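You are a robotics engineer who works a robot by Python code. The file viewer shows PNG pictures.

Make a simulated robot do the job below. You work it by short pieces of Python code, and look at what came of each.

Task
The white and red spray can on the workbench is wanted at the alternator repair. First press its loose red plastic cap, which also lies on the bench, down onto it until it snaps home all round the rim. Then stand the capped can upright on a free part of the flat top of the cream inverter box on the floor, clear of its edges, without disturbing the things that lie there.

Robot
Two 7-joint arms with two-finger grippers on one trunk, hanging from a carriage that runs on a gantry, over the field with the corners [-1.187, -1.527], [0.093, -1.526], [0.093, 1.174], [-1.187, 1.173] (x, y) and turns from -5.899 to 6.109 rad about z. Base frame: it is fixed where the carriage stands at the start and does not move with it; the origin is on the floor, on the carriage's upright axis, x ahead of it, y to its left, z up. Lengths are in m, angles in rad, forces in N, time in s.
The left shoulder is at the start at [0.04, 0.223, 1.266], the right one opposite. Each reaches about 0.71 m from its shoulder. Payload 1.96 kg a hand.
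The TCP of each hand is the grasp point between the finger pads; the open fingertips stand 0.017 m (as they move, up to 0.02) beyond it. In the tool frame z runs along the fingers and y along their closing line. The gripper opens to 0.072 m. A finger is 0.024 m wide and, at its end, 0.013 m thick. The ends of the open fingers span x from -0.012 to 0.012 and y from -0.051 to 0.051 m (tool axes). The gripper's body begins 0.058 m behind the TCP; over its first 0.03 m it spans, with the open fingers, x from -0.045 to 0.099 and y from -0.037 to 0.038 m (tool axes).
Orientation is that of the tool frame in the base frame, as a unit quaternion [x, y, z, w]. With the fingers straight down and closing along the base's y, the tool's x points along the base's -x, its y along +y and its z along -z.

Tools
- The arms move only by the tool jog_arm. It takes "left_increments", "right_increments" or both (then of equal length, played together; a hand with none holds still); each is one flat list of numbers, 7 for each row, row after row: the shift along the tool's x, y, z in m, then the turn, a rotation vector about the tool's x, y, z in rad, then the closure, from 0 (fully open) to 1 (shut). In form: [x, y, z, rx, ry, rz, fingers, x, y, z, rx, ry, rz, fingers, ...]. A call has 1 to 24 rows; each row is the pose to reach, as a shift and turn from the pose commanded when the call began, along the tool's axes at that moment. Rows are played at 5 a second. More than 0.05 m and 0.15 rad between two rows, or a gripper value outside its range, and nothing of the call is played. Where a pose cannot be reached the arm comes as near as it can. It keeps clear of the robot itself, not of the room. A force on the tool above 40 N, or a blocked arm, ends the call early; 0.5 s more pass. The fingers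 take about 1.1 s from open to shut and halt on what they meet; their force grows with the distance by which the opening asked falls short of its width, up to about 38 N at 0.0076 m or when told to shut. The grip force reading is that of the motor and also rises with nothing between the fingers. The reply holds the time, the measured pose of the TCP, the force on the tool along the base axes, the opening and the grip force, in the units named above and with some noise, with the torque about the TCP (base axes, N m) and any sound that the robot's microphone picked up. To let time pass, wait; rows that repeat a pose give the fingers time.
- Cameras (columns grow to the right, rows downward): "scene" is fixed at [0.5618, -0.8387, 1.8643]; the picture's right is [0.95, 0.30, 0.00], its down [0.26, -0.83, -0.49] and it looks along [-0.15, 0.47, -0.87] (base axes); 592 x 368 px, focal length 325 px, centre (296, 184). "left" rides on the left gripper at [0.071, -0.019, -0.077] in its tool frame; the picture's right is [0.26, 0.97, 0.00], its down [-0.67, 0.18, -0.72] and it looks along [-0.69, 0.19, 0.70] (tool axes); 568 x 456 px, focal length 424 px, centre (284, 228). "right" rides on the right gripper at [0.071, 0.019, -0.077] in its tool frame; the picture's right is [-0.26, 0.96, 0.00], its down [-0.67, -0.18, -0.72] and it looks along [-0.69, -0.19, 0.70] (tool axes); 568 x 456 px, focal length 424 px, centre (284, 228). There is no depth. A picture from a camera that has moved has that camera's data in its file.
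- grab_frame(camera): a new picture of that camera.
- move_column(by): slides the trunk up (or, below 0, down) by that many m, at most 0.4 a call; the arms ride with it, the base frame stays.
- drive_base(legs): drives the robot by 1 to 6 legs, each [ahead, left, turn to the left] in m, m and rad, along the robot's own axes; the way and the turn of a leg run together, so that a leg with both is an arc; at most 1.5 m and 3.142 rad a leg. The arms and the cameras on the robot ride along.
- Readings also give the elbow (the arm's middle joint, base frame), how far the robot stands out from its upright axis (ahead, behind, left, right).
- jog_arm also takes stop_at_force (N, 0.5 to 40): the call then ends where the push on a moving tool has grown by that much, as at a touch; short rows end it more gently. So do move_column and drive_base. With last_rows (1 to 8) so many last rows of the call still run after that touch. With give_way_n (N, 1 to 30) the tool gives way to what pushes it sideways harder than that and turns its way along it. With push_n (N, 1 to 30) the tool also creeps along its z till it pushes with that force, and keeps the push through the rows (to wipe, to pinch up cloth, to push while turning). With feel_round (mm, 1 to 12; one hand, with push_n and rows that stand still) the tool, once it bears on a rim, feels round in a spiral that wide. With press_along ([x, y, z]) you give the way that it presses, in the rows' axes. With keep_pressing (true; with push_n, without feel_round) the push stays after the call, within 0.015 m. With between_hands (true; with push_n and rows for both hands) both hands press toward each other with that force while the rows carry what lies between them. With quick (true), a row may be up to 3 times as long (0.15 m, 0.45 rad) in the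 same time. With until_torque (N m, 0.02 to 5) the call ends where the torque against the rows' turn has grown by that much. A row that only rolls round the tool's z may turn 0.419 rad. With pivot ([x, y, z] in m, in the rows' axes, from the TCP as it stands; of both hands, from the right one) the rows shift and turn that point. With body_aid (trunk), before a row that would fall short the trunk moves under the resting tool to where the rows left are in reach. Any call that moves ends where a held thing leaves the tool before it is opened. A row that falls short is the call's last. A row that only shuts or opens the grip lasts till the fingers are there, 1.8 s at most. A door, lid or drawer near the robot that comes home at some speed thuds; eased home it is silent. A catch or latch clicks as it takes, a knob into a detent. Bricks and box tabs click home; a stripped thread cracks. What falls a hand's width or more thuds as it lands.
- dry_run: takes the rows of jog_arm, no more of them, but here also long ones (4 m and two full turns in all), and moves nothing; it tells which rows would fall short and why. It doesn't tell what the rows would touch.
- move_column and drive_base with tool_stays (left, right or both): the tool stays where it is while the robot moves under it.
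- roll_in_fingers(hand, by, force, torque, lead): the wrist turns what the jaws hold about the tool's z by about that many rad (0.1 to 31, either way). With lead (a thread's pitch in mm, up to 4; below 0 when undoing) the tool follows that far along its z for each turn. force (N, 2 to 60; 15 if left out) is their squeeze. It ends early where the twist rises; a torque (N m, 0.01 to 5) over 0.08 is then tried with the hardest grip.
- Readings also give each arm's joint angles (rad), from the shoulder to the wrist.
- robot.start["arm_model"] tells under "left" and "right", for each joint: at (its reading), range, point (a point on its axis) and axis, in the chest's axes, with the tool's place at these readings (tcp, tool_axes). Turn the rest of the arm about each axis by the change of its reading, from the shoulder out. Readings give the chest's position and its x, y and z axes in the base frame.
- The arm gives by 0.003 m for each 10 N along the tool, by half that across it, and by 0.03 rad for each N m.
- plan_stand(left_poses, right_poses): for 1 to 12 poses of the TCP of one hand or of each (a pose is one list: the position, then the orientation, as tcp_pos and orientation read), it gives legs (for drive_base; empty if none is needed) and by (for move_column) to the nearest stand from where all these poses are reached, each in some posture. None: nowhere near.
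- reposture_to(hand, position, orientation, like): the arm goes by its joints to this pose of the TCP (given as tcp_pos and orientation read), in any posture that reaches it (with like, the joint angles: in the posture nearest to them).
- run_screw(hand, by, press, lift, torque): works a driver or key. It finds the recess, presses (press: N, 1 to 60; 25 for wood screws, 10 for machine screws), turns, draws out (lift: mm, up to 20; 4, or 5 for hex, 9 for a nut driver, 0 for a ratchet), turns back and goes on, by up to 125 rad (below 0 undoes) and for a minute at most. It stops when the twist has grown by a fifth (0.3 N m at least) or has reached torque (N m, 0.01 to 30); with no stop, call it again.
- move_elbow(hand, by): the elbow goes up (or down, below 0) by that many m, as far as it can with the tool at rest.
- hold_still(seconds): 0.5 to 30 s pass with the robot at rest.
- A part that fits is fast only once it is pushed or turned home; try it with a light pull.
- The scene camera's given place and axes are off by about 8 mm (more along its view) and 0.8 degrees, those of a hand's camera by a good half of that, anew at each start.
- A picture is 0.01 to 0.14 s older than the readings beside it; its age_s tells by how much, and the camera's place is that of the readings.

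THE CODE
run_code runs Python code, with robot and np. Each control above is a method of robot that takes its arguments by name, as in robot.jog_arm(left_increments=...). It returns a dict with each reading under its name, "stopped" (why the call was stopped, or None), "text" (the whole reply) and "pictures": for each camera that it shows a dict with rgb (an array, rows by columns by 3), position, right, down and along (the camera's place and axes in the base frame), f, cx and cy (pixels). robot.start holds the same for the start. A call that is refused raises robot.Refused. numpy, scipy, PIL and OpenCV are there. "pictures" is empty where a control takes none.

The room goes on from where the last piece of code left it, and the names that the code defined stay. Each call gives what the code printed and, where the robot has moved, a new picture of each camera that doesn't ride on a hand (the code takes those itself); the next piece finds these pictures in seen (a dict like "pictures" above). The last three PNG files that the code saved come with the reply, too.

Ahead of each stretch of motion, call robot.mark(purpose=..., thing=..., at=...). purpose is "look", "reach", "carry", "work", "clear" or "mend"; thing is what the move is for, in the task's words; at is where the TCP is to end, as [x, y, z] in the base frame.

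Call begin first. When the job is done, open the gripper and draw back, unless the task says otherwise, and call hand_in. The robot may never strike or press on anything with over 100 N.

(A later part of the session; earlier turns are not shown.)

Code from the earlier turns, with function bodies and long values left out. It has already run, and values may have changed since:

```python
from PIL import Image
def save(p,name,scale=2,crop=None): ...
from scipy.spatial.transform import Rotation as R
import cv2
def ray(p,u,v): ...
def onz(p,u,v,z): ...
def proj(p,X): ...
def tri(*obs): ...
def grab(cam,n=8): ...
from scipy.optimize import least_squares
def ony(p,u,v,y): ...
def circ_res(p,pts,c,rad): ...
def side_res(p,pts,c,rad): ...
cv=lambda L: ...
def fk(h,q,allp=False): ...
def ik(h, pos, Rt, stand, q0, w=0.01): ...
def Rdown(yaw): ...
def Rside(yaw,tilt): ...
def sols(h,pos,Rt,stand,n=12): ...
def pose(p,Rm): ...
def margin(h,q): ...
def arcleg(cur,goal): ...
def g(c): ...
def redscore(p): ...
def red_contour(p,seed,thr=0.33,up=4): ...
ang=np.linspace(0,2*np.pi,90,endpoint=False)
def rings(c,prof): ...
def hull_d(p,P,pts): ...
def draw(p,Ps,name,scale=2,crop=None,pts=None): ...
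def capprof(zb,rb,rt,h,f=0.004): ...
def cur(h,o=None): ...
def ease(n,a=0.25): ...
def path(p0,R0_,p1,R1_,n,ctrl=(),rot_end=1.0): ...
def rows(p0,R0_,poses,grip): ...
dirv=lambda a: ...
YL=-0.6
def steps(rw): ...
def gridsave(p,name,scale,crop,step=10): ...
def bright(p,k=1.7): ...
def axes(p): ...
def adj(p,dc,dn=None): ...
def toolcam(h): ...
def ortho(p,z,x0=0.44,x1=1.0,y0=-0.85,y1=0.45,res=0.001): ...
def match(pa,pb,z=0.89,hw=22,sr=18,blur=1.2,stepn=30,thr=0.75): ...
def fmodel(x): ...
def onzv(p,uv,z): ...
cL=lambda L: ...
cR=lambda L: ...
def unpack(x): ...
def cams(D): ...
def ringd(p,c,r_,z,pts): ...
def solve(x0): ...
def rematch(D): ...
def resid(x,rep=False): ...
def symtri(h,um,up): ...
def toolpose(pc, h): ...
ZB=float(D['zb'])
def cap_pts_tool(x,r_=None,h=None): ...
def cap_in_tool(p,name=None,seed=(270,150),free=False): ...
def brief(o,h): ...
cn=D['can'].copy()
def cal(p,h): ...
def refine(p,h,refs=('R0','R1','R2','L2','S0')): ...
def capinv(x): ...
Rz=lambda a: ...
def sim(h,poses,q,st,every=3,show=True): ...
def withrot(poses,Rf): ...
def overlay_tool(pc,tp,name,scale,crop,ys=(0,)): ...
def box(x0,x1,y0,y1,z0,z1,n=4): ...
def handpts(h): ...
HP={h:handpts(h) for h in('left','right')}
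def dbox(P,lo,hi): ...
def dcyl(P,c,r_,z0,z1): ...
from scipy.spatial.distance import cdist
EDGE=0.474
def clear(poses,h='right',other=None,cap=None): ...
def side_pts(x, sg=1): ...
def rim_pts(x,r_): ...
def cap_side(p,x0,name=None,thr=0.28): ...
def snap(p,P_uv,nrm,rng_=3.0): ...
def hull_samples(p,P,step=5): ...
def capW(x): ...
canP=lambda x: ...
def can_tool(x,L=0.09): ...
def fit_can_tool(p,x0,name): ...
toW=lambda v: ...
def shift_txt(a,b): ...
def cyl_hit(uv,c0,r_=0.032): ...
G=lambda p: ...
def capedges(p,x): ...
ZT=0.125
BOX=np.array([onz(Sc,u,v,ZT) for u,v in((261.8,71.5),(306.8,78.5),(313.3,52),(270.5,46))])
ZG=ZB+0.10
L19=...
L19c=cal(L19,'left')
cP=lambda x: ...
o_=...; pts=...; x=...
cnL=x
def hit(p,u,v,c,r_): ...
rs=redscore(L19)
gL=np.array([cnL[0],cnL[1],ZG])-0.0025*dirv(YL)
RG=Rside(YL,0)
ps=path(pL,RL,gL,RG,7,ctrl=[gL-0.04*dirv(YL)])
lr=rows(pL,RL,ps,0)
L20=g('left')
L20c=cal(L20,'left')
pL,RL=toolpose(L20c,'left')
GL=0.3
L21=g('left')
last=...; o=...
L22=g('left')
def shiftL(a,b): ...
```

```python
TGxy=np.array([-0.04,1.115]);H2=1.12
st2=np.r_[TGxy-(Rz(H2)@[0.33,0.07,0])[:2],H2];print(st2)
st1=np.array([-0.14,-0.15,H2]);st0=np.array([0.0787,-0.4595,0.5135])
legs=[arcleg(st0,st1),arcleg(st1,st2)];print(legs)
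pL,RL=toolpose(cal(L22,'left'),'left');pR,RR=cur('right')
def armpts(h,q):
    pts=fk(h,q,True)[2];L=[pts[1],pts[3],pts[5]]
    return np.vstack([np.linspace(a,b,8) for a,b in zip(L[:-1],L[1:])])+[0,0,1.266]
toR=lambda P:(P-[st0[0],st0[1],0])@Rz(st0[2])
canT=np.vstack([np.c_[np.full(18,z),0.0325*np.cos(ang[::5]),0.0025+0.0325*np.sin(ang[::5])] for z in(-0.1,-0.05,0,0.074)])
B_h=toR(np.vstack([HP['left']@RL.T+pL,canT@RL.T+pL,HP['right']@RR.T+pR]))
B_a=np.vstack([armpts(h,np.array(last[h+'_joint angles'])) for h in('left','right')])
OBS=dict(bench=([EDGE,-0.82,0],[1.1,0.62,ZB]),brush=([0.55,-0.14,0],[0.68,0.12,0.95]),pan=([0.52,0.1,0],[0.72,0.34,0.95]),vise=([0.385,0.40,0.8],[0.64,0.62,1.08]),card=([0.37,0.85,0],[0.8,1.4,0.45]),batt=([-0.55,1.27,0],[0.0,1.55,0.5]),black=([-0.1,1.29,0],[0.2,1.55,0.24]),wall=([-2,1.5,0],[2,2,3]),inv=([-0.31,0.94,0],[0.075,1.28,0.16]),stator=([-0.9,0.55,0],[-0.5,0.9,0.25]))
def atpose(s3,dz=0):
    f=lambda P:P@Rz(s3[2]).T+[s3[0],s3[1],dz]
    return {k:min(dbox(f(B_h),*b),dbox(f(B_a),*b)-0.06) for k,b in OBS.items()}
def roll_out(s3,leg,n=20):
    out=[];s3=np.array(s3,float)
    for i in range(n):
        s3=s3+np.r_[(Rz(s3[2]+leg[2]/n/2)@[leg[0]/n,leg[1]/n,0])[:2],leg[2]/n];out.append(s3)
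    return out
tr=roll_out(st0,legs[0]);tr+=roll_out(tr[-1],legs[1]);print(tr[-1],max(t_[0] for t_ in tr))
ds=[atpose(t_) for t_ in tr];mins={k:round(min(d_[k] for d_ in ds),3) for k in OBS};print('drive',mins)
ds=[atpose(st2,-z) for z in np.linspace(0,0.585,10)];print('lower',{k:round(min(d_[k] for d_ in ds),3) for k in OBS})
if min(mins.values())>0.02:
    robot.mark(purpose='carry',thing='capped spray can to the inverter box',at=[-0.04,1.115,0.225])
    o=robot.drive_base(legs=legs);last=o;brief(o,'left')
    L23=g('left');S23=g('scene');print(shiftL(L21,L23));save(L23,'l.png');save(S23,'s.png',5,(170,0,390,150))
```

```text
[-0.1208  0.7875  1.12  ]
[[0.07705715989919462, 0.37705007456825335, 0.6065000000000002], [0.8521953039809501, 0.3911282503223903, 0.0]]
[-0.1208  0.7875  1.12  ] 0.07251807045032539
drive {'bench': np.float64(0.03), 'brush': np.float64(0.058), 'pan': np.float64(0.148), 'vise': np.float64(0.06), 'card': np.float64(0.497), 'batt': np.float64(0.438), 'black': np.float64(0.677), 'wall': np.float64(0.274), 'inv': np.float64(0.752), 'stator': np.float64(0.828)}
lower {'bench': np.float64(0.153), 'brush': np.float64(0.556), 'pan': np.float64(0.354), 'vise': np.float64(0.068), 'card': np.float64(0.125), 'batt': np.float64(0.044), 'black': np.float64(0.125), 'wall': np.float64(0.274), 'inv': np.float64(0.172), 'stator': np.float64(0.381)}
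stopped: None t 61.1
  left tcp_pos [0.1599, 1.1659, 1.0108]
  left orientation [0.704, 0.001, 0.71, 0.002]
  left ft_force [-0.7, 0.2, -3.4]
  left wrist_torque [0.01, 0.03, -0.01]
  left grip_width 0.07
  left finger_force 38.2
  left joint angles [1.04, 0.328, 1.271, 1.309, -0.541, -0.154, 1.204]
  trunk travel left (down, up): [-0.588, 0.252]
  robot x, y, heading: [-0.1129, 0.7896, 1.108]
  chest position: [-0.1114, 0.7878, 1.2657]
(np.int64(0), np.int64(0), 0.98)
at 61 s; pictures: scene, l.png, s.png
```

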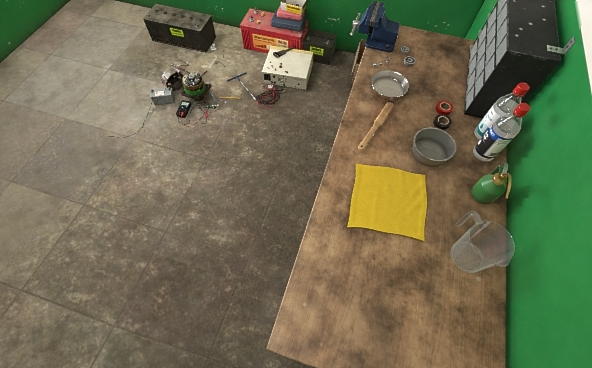

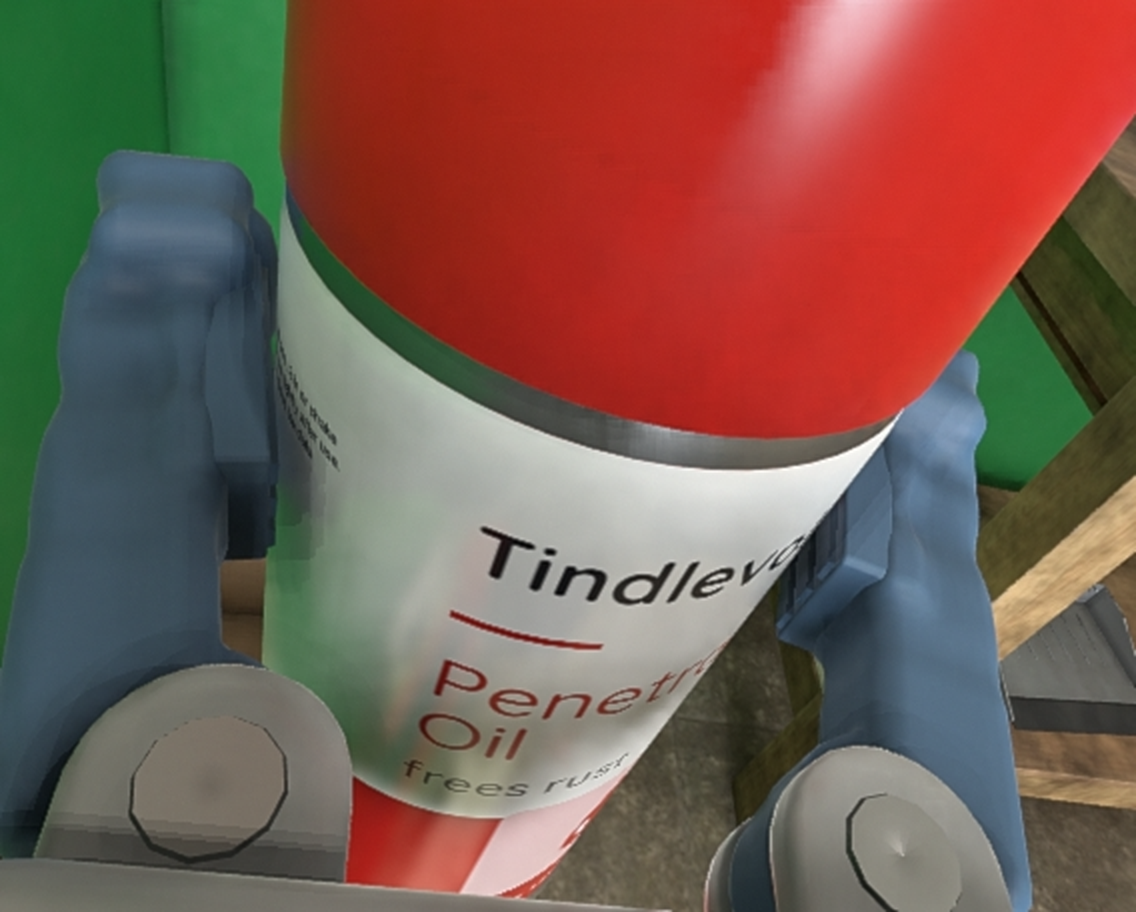

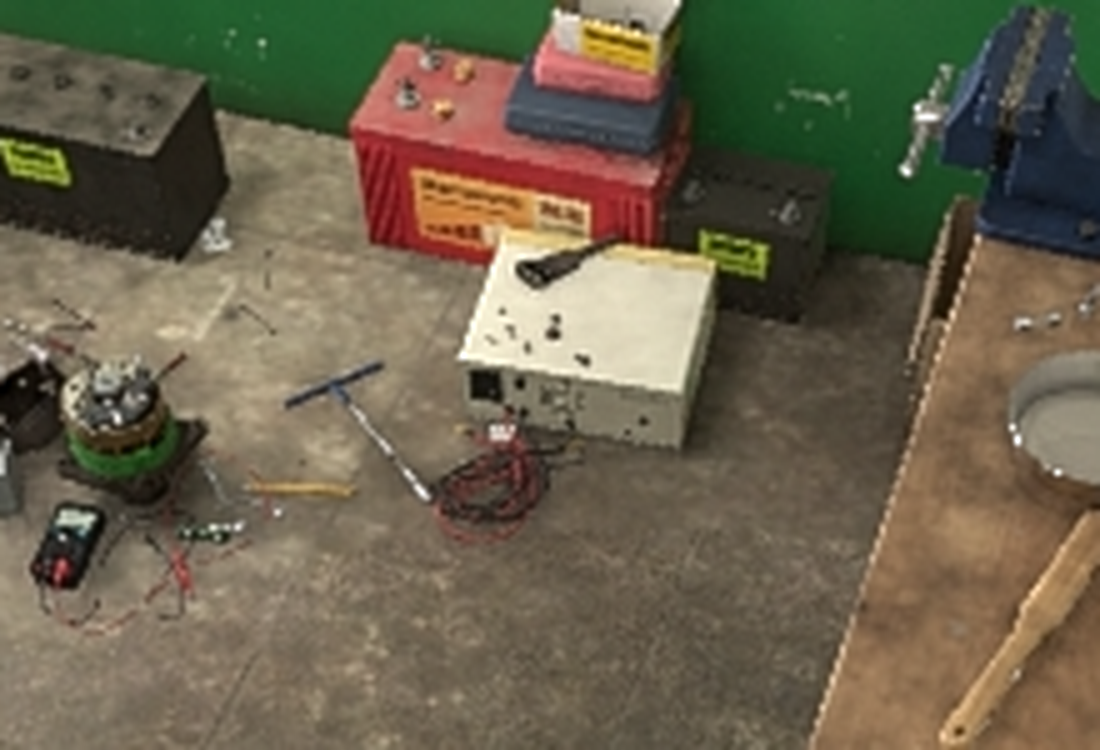

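```python
stN=[-0.112,0.7885,1.108,1.266]
pL,RL=toolpose(cal(L23,'left'),'left');print(pL,RL);qL=np.array(last['left_joint angles'])
YF=0.75;RF=Rside(YF,0)
g1=np.r_[TGxy-0.0025*dirv(YF)[:2],0.85]
PL=path(pL,RL,g1,RF,13,ctrl=[[0.05,1.14,0.97]])
q,w_=sim('left',PL,qL,stN,3)
sim('left',path(g1,RF,g1-[0,0,0.065],RF,3),q,stN,1)
pR,RR=cur('right');RW=HP['right']@RR.T+pR
print('hands',min(cdist(np.vstack([HP['left'],canT])@Rm.T+p,RW).min() for p,Rm in PL))
lr=rows(pL,RL,PL,GL);print(steps(lr))
d=robot.dry_run(left_increments=lr+rows(pL,RL,[(g1-[0,0,0.03],RF),(g1-[0,0,0.065],RF)],GL))['text'];print(d)
if d.startswith('every row'):
    o=robot.jog_arm(left_increments=lr);last=o;brief(o,'left')
    L24=g('left');print(shiftL(L21,L24))
    if o['stopped'] is None:
        o=robot.move_column(by=-0.4);last=o;brief(o,'left')
        L25=g('left');S25=g('scene');print(shiftL(L21,L25));save(L25,'l.png');save(S25,'s.png',6,(200,0,380,130))
```

```text
[0.1605 1.1656 1.0094] [[-0.0055 -0.0006  1.    ]
 [ 0.0034 -1.     -0.0006]
 [ 1.      0.0034  0.0055]]
    2 [0.122 1.156 0.993] [ 0.96  0.44  1.24  1.48 -0.66 -0.02  1.08] [-0.28  1.14  1.12] 0.0 0.0
    5 [0.058 1.141 0.952] [ 0.75  0.52  1.2   1.58 -0.93  0.08  0.87] [-0.32  1.11  1.08] 0.0 0.0
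    8 [0.002 1.126 0.902] [ 0.49  0.48  1.21  1.45 -1.2   0.07  0.78] [-0.33  1.06  1.05] 0.0 0.0
    11 [-0.038  1.114  0.855] [ 0.28  0.36  1.29  1.16 -1.37  0.03  0.84] [-0.33  1.01  1.02] 0.0 0.0
    12 [-0.042  1.113  0.85 ] [ 0.26  0.35  1.31  1.12 -1.38  0.02  0.86] [-0.32  1.    1.02] 0.0 0.0
    0 [-0.042  1.113  0.831] [ 0.21  0.27  1.36  0.93 -1.36 -0.03  0.95] [-0.31  0.99  1.01] 0.0 0.0
    1 [-0.042  1.113  0.804] [ 0.11  0.09  1.57  0.57 -1.3  -0.27  1.08] [-0.28  0.95  1.01] 0.0 0.0
    2 [-0.042  1.113  0.785] [ 0.04 -0.04  2.07  0.43 -1.07 -0.73  0.9 ] [-0.25  0.93  1.01] 0.0 0.0
hands 0.0675806448918326
[0.0257 0.0724 0.0724]
every row is in reach
stopped: None t 64.2
  left tcp_pos [-0.0407, 1.1138, 0.8506]
  left orientation [0.658, 0.259, 0.657, -0.26]
  left ft_force [0.3, 0.1, -3.9]
  left wrist_torque [0.0, 0.01, 0.02]
  left grip_width 0.07
  left finger_force 38.1
  left joint angles [0.195, 0.372, 1.443, 1.185, -1.297, -0.065, 0.785]
  trunk travel left (down, up): [-0.588, 0.252]
  robot x, y, heading: [-0.1129, 0.7899, 1.108]
  chest position: [-0.1114, 0.789, 1.264]
(np.int64(0), np.int64(-1), 0.85)
stopped: None t 69.8
  left tcp_pos [-0.0406, 1.1141, 0.4529]
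  left orientation [0.659, 0.258, 0.657, -0.259]
  left ft_force [-0.3, 0.6, -3.3]
  left wrist_torque [0.01, 0.03, 0.01]
  left grip_width 0.07
  left finger_force 38.2
  left joint angles [0.187, 0.37, 1.457, 1.183, -1.29, -0.075, 0.782]
  trunk travel left (down, up): [-0.188, 0.652]
  robot x, y, heading: [-0.1129, 0.7899, 1.108]
  chest position: [-0.1106, 0.7908, 0.8658]
(np.int64(0), np.int64(-1), 0.89)
at 70 s; pictures: scene, l.png, s.png
```

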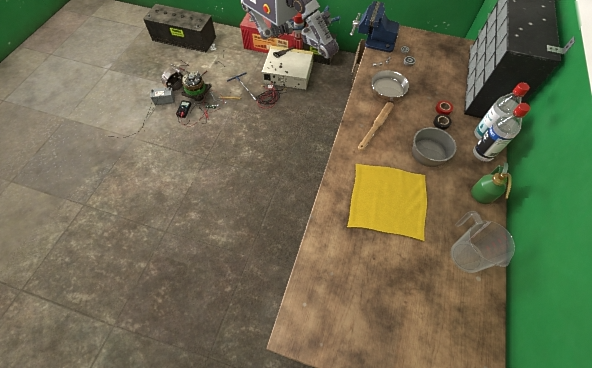

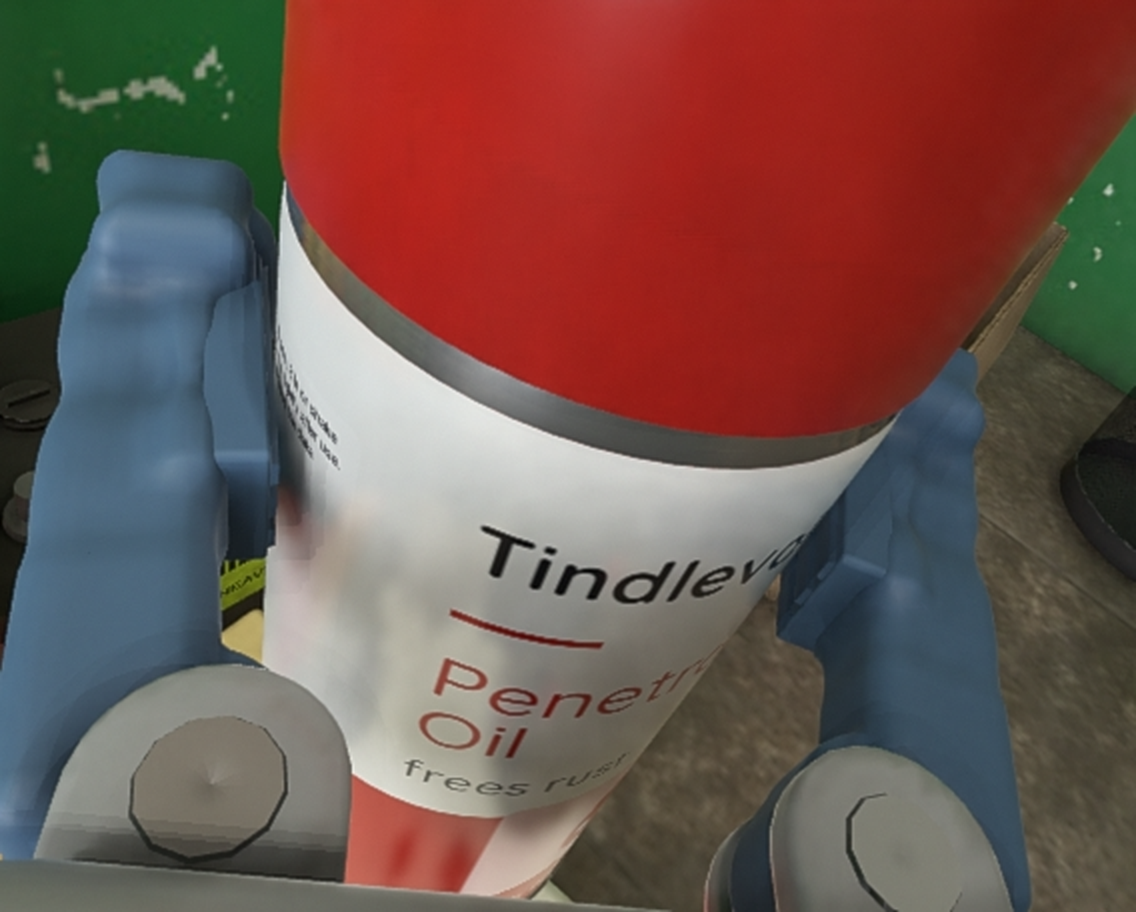

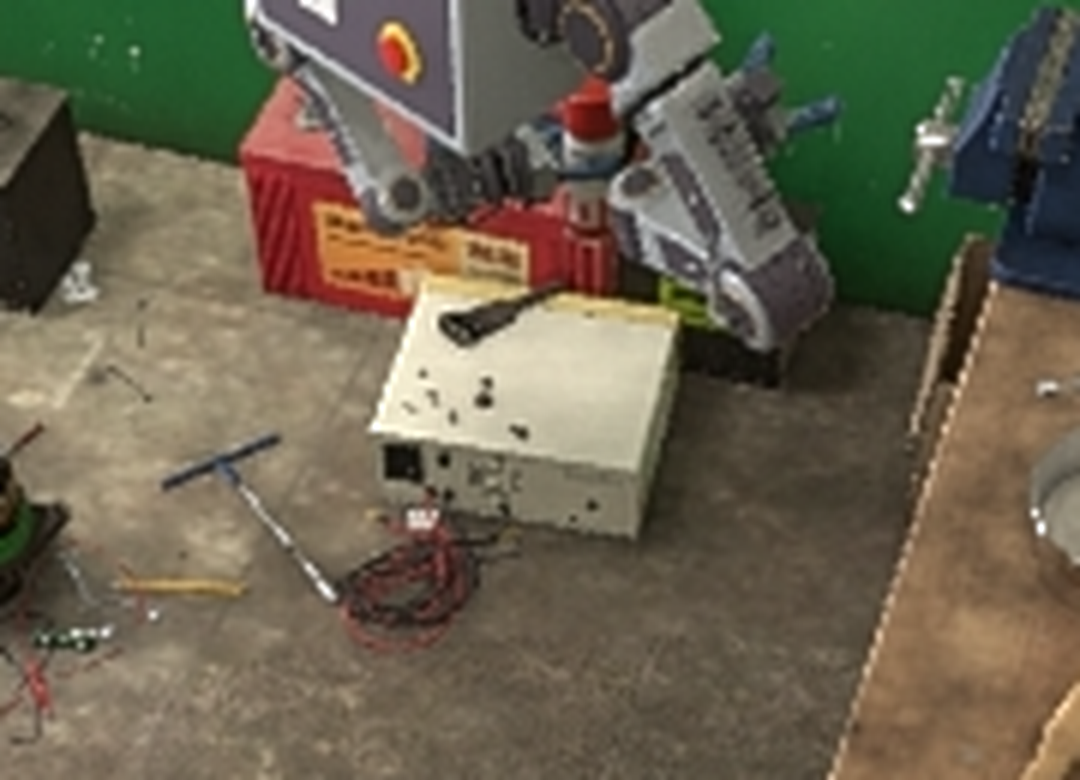

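```python
L25c=cal(L25,'left');S25c=cal(S25,'scene');pL,RL=toolpose(L25c,'left');print(pL)
def edge_tri(pa,uv1,uv2,pb,uv):
    o_,d1=ray(pa,*uv1);_,d2=ray(pa,*uv2);n_=np.cross(d1,d2);ob,db=ray(pb,*uv);return ob+db*((o_-ob)@n_)/(db@n_)
print('back edge',edge_tri(S25c,(270.5,46),(313.3,52),L25c,(121,309.5)))
print('right edge',edge_tri(S25c,(306.8,78.5),(313.3,52),L25c,(281,446)))
def outline(B): return np.vstack([np.linspace(B[i],B[(i+1)%4],60) for i in range(4)])
draw(L25c,[outline(BOX)],'a.png',3,(0,250,340,456))
canW=canT@RL.T+pL
draw(S25c,[canW,outline(BOX),rings(TGxy,[(0.0325,ZT)])[::4]],'b.png',10,(245,5,335,100))
```

```text
[-0.0407  1.1141  0.4519]
back edge [0.0279 1.2854 0.1177]
right edge [0.0595 1.0821 0.1144]
at 70 s; pictures: a.png, b.png
```

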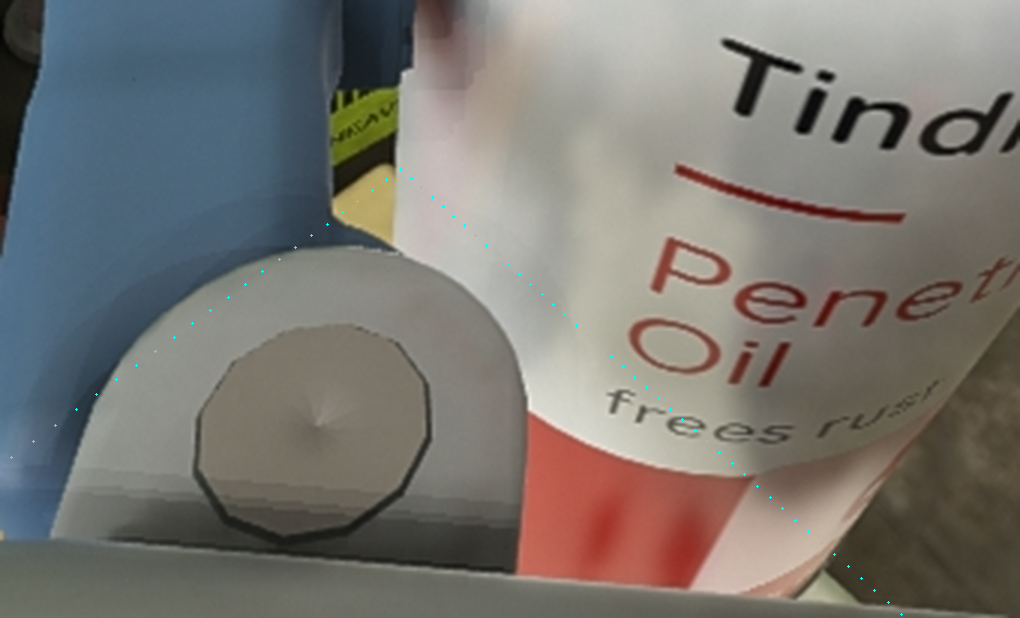

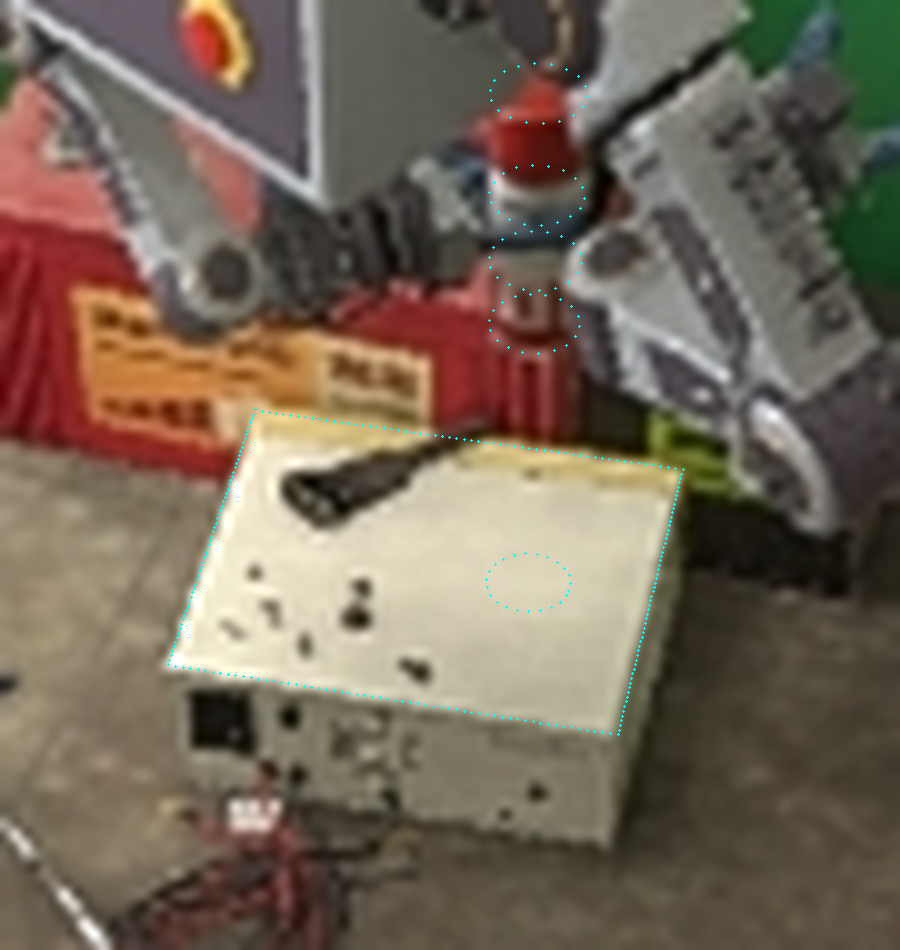

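```python
robot.mark(purpose='carry',thing='capped spray can onto the inverter box',at=[-0.052,1.112,0.218])
o=robot.move_column(by=-0.184);last=o;brief(o,'left')
L26=g('left');S26=g('scene');L26c=cal(L26,'left');pL,RL=toolpose(L26c,'left');print(pL,RL,shiftL(L21,L26))
if o['stopped'] is None:
    dz=[0.005,0.01,0.015,0.02,0.025,0.03,0.034,0.037,0.0395,0.042,0.044,0.046,0.048,0.05,0.052,0.054,0.056,0.058,0.06,0.062]
    tgt=np.array([-0.052,1.112])
    PL=[]
    for i,d_ in enumerate(dz):
        k=min(1,(i+1)/5);PL.append((np.r_[pL[:2]*(1-k)+tgt*k,pL[2]-d_],RL@R.from_rotvec(k*R.from_matrix(RL.T@RF).as_rotvec()).as_matrix()))
    lr=rows(pL,RL,PL,GL)
    d=robot.dry_run(left_increments=lr)['text'];print(d)
    if d.startswith('every row'):
        o=robot.jog_arm(left_increments=lr,stop_at_force=4);last=o;brief(o,'left')
L27=g('left');S27=g('scene');print(shiftL(L21,L27),toolpose(cal(L27,'left'),'left'))
save(L27,'l.png');save(S27,'s.png',8,(230,5,360,115))
```

```text
stopped: None t 72.8
  left tcp_pos [-0.0398, 1.1136, 0.269]
  left orientation [0.659, 0.259, 0.657, -0.26]
  left ft_force [0.1, 0.1, -2.7]
  left wrist_torque [0.02, -0.01, 0.0]
  left grip_width 0.07
  left finger_force 37.6
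  left joint angles [0.187, 0.367, 1.461, 1.176, -1.286, -0.077, 0.785]
  trunk travel left (down, up): [-0.004, 0.836]
  robot x, y, heading: [-0.1129, 0.7899, 1.108]
  chest position: [-0.1123, 0.7889, 0.6837]
[-0.041   1.1148  0.2679] [[ 0.0028  0.6808  0.7325]
 [ 0.0012 -0.7325  0.6808]
 [ 1.     -0.001  -0.0028]] (np.int64(0), np.int64(-1), 0.89)
every row is in reach
stopped: stopped in row 14 (left hand): the force on the tool changed by as much as was asked; the commanded pose now lies on the row's line, as far along as the tool got t 76.3
  left tcp_pos [-0.0518, 1.1097, 0.2226]
  left orientation [0.658, 0.259, 0.658, -0.259]
  left ft_force [0.0, -0.5, -2.8]
  left wrist_torque [-0.04, 0.03, 0.01]
  left grip_width 0.07
  left finger_force 37.9
  left joint angles [0.079, 0.178, 1.637, 0.737, -1.262, -0.309, 0.976]
  trunk travel left (down, up): [-0.005, 0.835]
  robot x, y, heading: [-0.1129, 0.7899, 1.108]
  chest position: [-0.1118, 0.7903, 0.6808]
  stopped in row 14 (left hand): the force on the tool changed by as much as was asked; the commanded pose now lies on the row's line, as far along as the tool got
(np.int64(0), np.int64(-1), 0.91) (array([-0.0528,  1.1105,  0.2227]), array([[ 0.0013,  0.6812,  0.7321],
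       [ 0.0027, -0.7321,  0.6812],
       [ 1.    ,  0.0011, -0.0027]]))
at 76 s; pictures: scene, l.png, s.png
```

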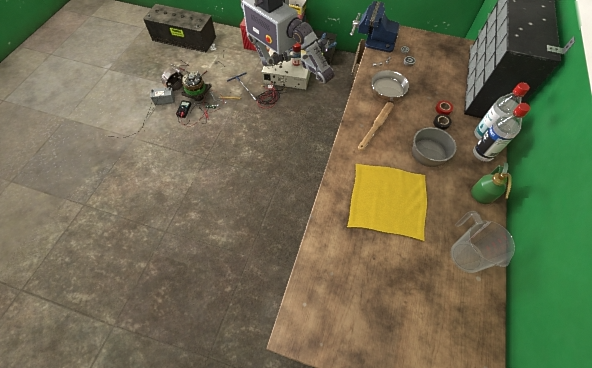

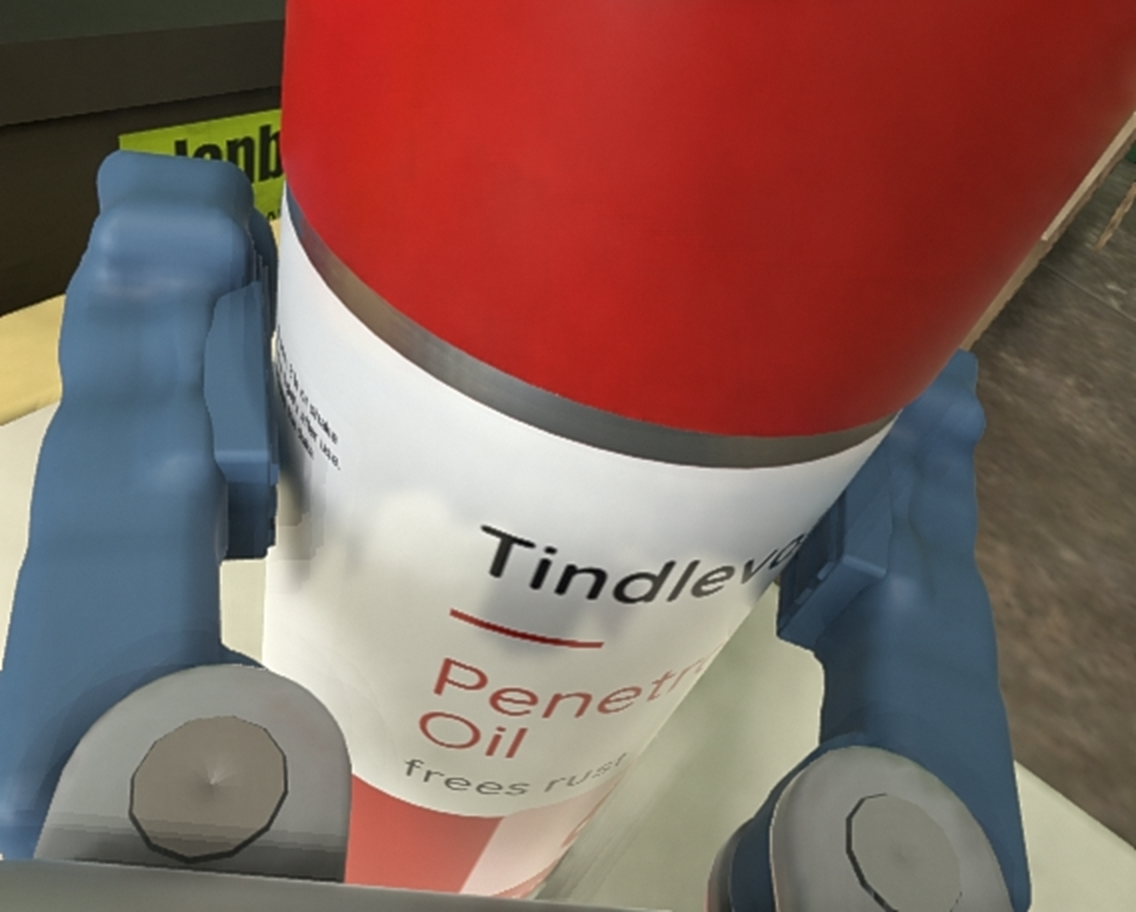

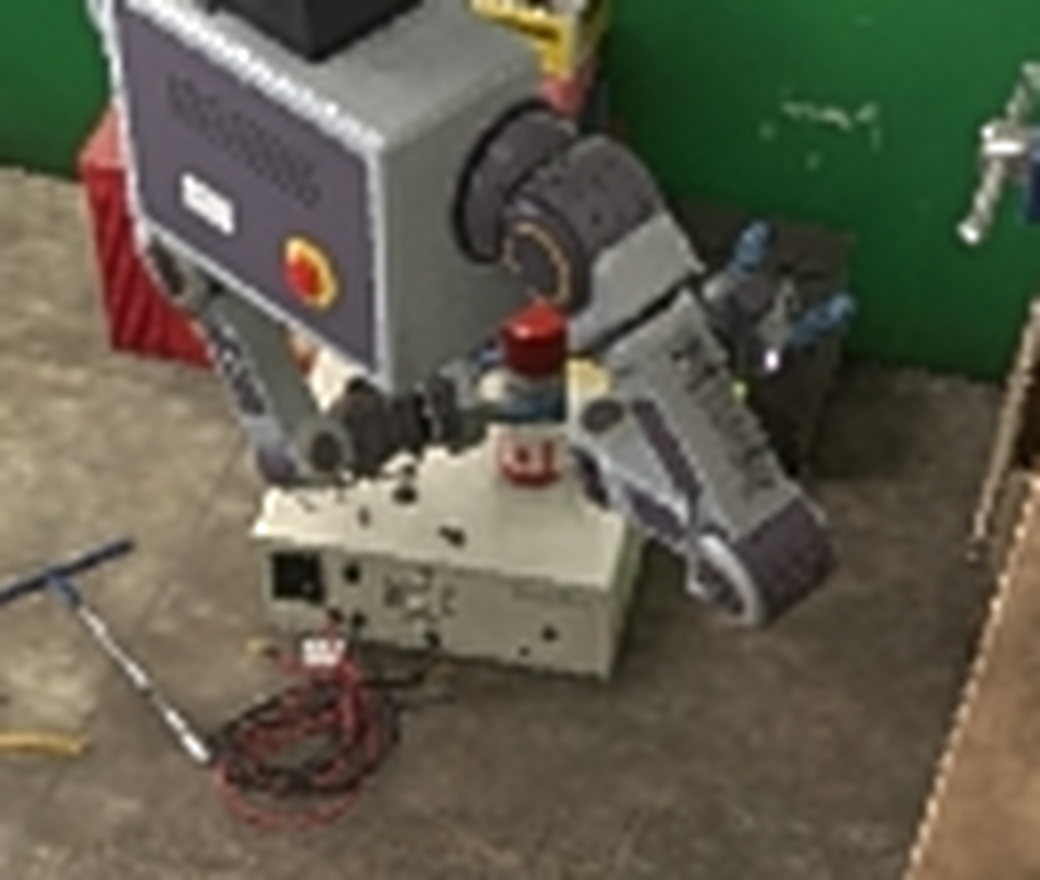

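```python
o=robot.jog_arm(left_increments=[-0.0008,0,0,0,0,0,GL, -0.0016,0,0,0,0,0,GL, -0.0016,0,0,0,0,0,GL, -0.0016,0,0,0,0,0,GL]);last=o;brief(o,'left')
```

```text
stopped: None t 77.2
  left tcp_pos [-0.0498, 1.1121, 0.2221]
  left orientation [0.656, 0.259, 0.66, -0.26]
  left ft_force [-0.4, 0.3, 0.7]
  left wrist_torque [0.07, 0.01, -0.02]
  left grip_width 0.07
  left finger_force 38.4
  left joint angles [0.072, 0.152, 1.662, 0.689, -1.265, -0.342, 0.997]
  trunk travel left (down, up): [-0.005, 0.835]
  robot x, y, heading: [-0.1129, 0.7899, 1.108]
  chest position: [-0.1115, 0.7905, 0.681]
at 77 s; pictures: scene
```

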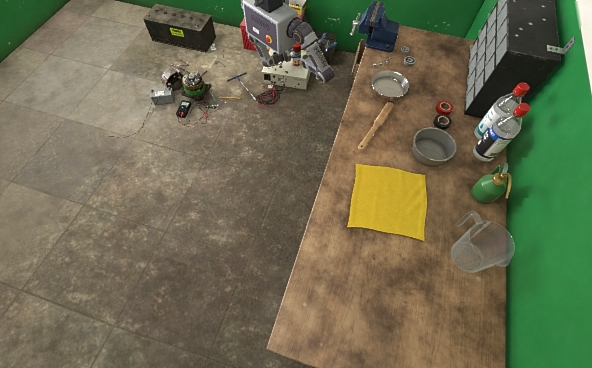

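```python
L28=g('left');pL,RL=toolpose(cal(L28,'left'),'left');qL=np.array(last['left_joint angles']);print(pL)
cF=pL[:2]+0.0028*dirv(YF)[:2];ZTOP=pL[2]-0.1002
stN=[-0.112,0.7895,1.108,0.682]
endp=pL-0.12*dirv(YF)+[0,0,0.125]
Pp=path(pL,RL,endp,RL,10,ctrl=[pL-0.07*dirv(YF)+[0,0,0.008],pL-0.105*dirv(YF)+[0,0,0.04]])
PL=[(pL,RL)]*2+Pp
q,w_=sim('left',PL,qL,stN,2)
print([round(dcyl(HP['left']@Rm.T+p,cF,0.0325,ZTOP,ZTOP+0.174),3) for p,Rm in PL])
lr=rows(pL,RL,PL,0);print(steps(lr))
d=robot.dry_run(left_increments=lr)['text'];print(d)
if d.startswith('every row'):
    robot.mark(purpose='clear',thing='capped spray can',at=[float(v) for v in endp])
    o=robot.jog_arm(left_increments=lr);last=o;brief(o,'left')
    L29=g('left');S29=g('scene');save(L29,'l.png');save(S29,'s.png',8,(230,5,360,115))
```

```text
[-0.0519  1.1111  0.2208]
    1 [-0.052  1.111  0.221] [ 0.07  0.15  1.67  0.68 -1.26 -0.35  1.  ] [-0.29  0.95  0.42] 0.0 0.0
    3 [-0.069  1.095  0.225] [ 0.04  0.22  1.61  0.79 -1.31 -0.31  0.97] [-0.32  0.95  0.42] 0.0 0.0
    5 [-0.101  1.065  0.243] [-0.02  0.37  1.52  1.05 -1.41 -0.26  0.86] [-0.36  0.95  0.43] 0.0 0.0
    7 [-0.124  1.044  0.278] [-0.05  0.53  1.46  1.38 -1.45 -0.26  0.69] [-0.4   0.96  0.44] 0.0 0.0
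    9 [-0.136  1.033  0.322] [-0.08  0.68  1.42  1.7  -1.45 -0.27  0.49] [-0.43  0.97  0.46] 0.0 0.0
    11 [-0.14   1.029  0.346] [-0.08  0.74  1.39  1.85 -1.45 -0.27  0.4 ] [-0.44  0.98  0.47] 0.0 0.0
[np.float64(0.003), np.float64(0.003), np.float64(0.004), np.float64(0.009), np.float64(0.019), np.float64(0.034), np.float64(0.048), np.float64(0.061), np.float64(0.07), np.float64(0.078), np.float64(0.086), np.float64(0.09)]
[0.0238 0.     0.    ]
every row is in reach
stopped: None t 80.3
  left tcp_pos [-0.1392, 1.0294, 0.3457]
  left orientation [0.656, 0.259, 0.66, -0.259]
  left ft_force [0.1, 0.0, 0.3]
  left wrist_torque [0.01, 0.04, 0.0]
  left grip_width 0.072
  left finger_force 0.0
  left joint angles [-0.264, 0.75, 1.662, 1.885, -1.257, -0.356, 0.353]
  trunk travel left (down, up): [-0.005, 0.835]
  robot x, y, heading: [-0.1129, 0.7899, 1.108]
  chest position: [-0.1114, 0.7905, 0.6808]
at 80 s; pictures: scene, l.png, s.png
```

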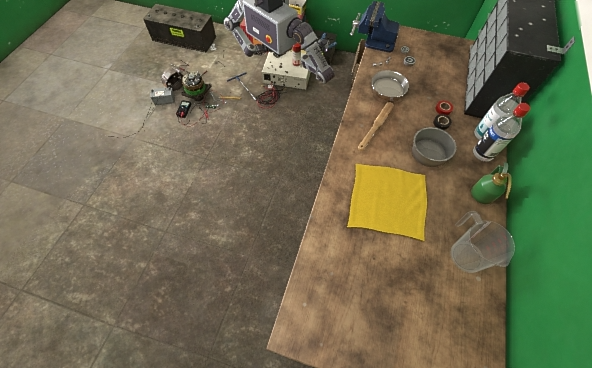

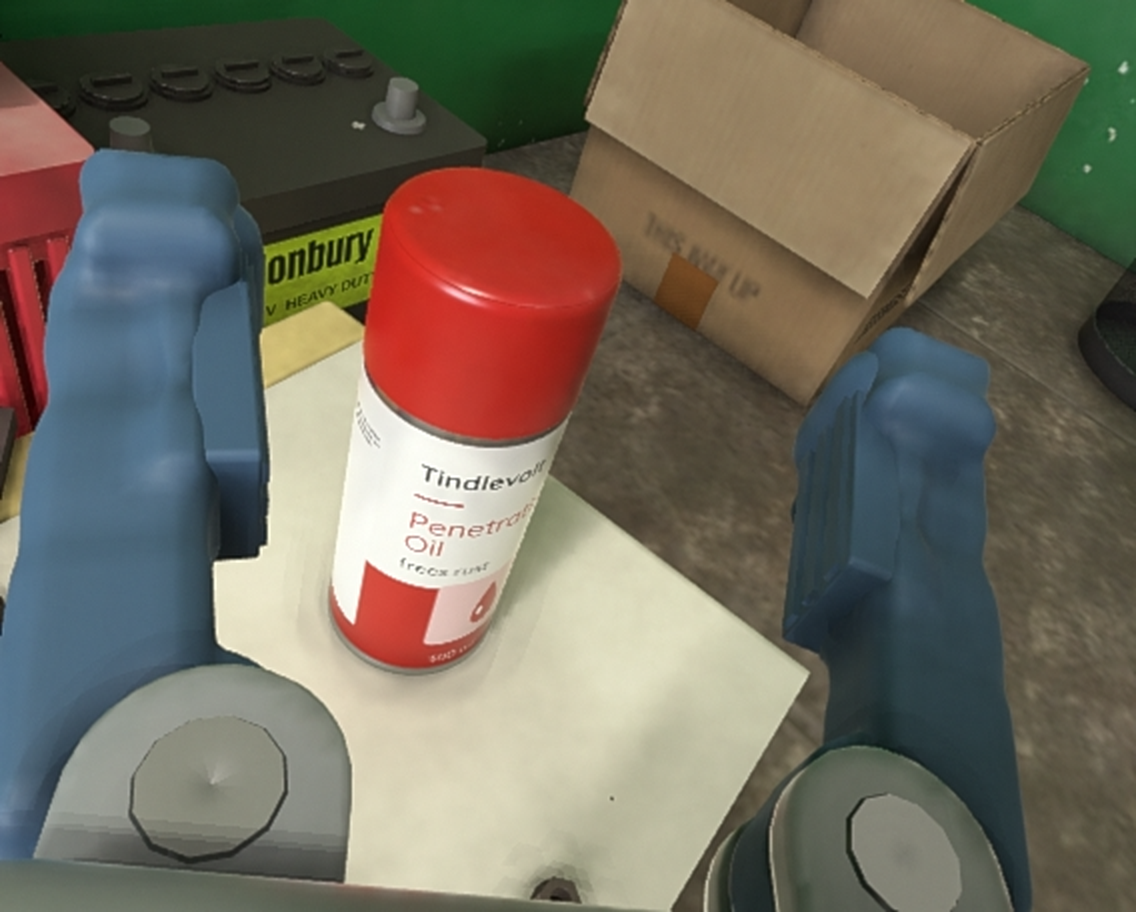

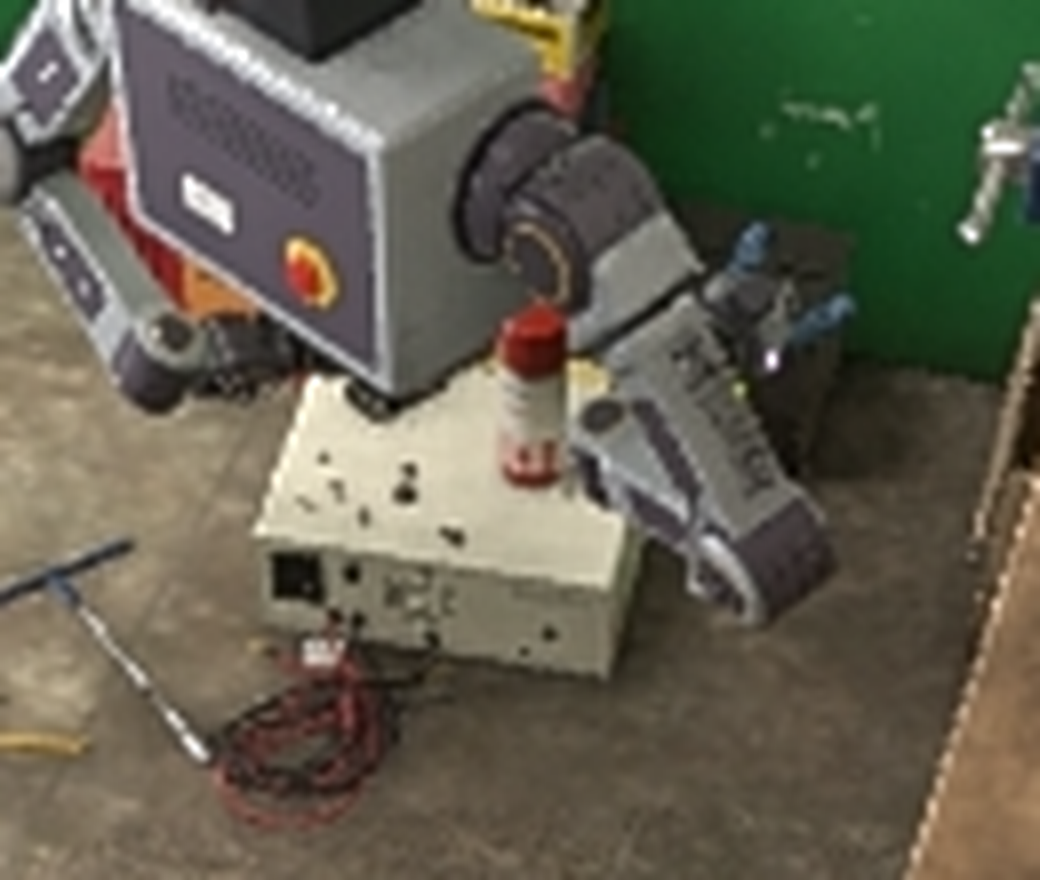

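```python
L29c=cal(L29,'left')
A=onz(L29c,809/2,674/2,ZTOP);B=onz(L29c,325/2,301/2,ZTOP);F2=onz(L29c,672/2,910/2,ZTOP);K2=onz(L29c,265/2,326/2,ZTOP)
def dline(p,a,b): u=(b-a)[:2]/np.linalg.norm((b-a)[:2]);w=p[:2]-a[:2];return abs(u[0]*w[1]-u[1]*w[0])
print('can wall to right/front/back edge',[round(dline(cF,*e)-0.0325,3) for e in((A,B),(A,F2),(B,K2))])
print('to nearest nut',np.linalg.norm(onz(L29c,557/2,890/2,ZTOP+0.005)[:2]-cF)-0.0325)
draw(L29c,[rings(cF,[(0.0325,ZTOP),(0.032,ZTOP+0.1275),(0.032,ZTOP+0.169)])],'a.png',3,(140,70,340,350))
Image.fromarray(np.hstack([np.array(Image.fromarray(np.asarray(p['rgb'])).crop((225,40,325,112)).resize((800,576),Image.LANCZOS)) for p in(S23,S29)])).save('b.png')
```

```text
can wall to right/front/back edge [np.float64(0.069), np.float64(0.113), np.float64(0.131)]
to nearest nut 0.08815753515482909
at 80 s; pictures: a.png, b.png
```

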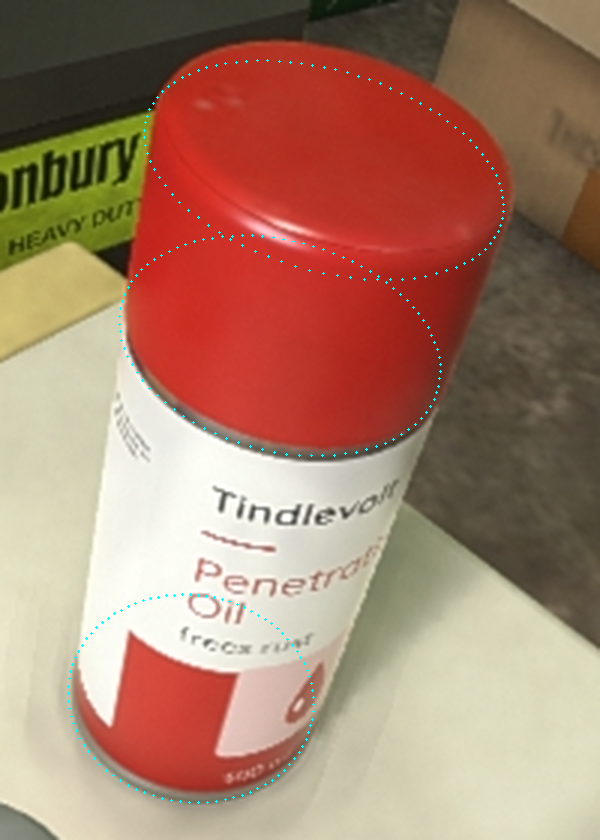

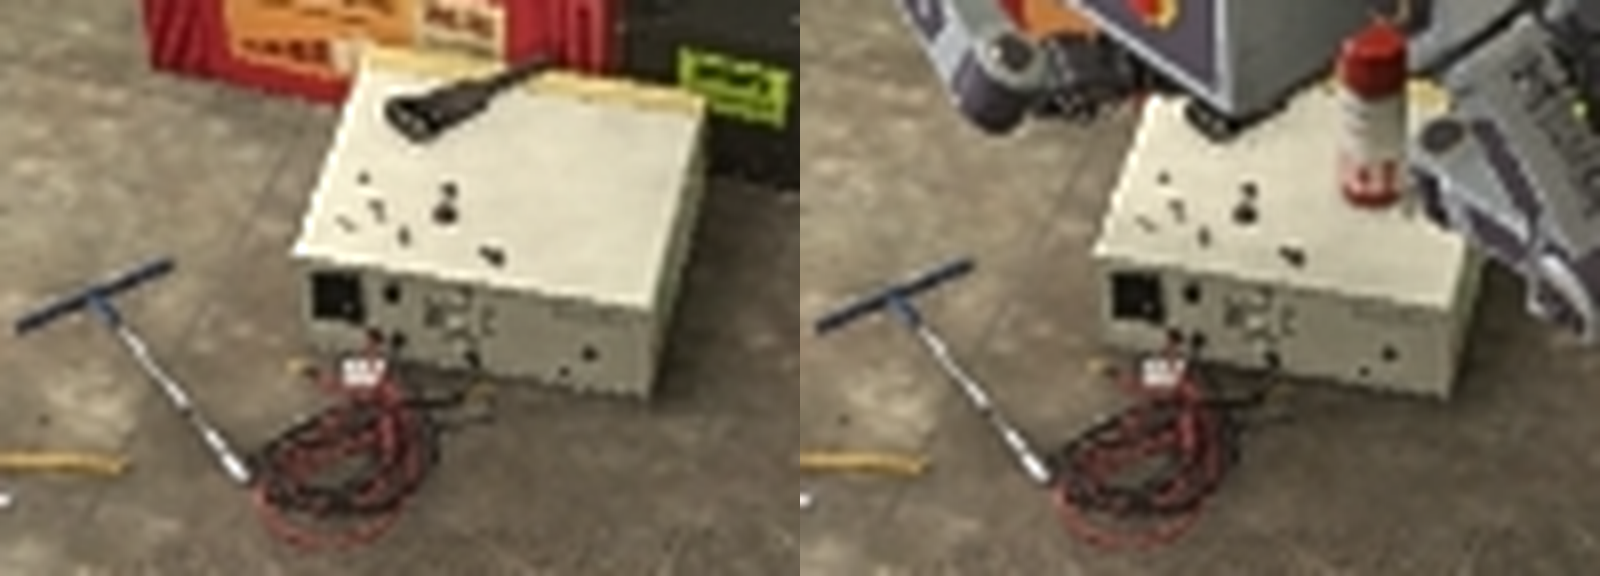

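Request:
hand_in()

```text
Handed in.
```

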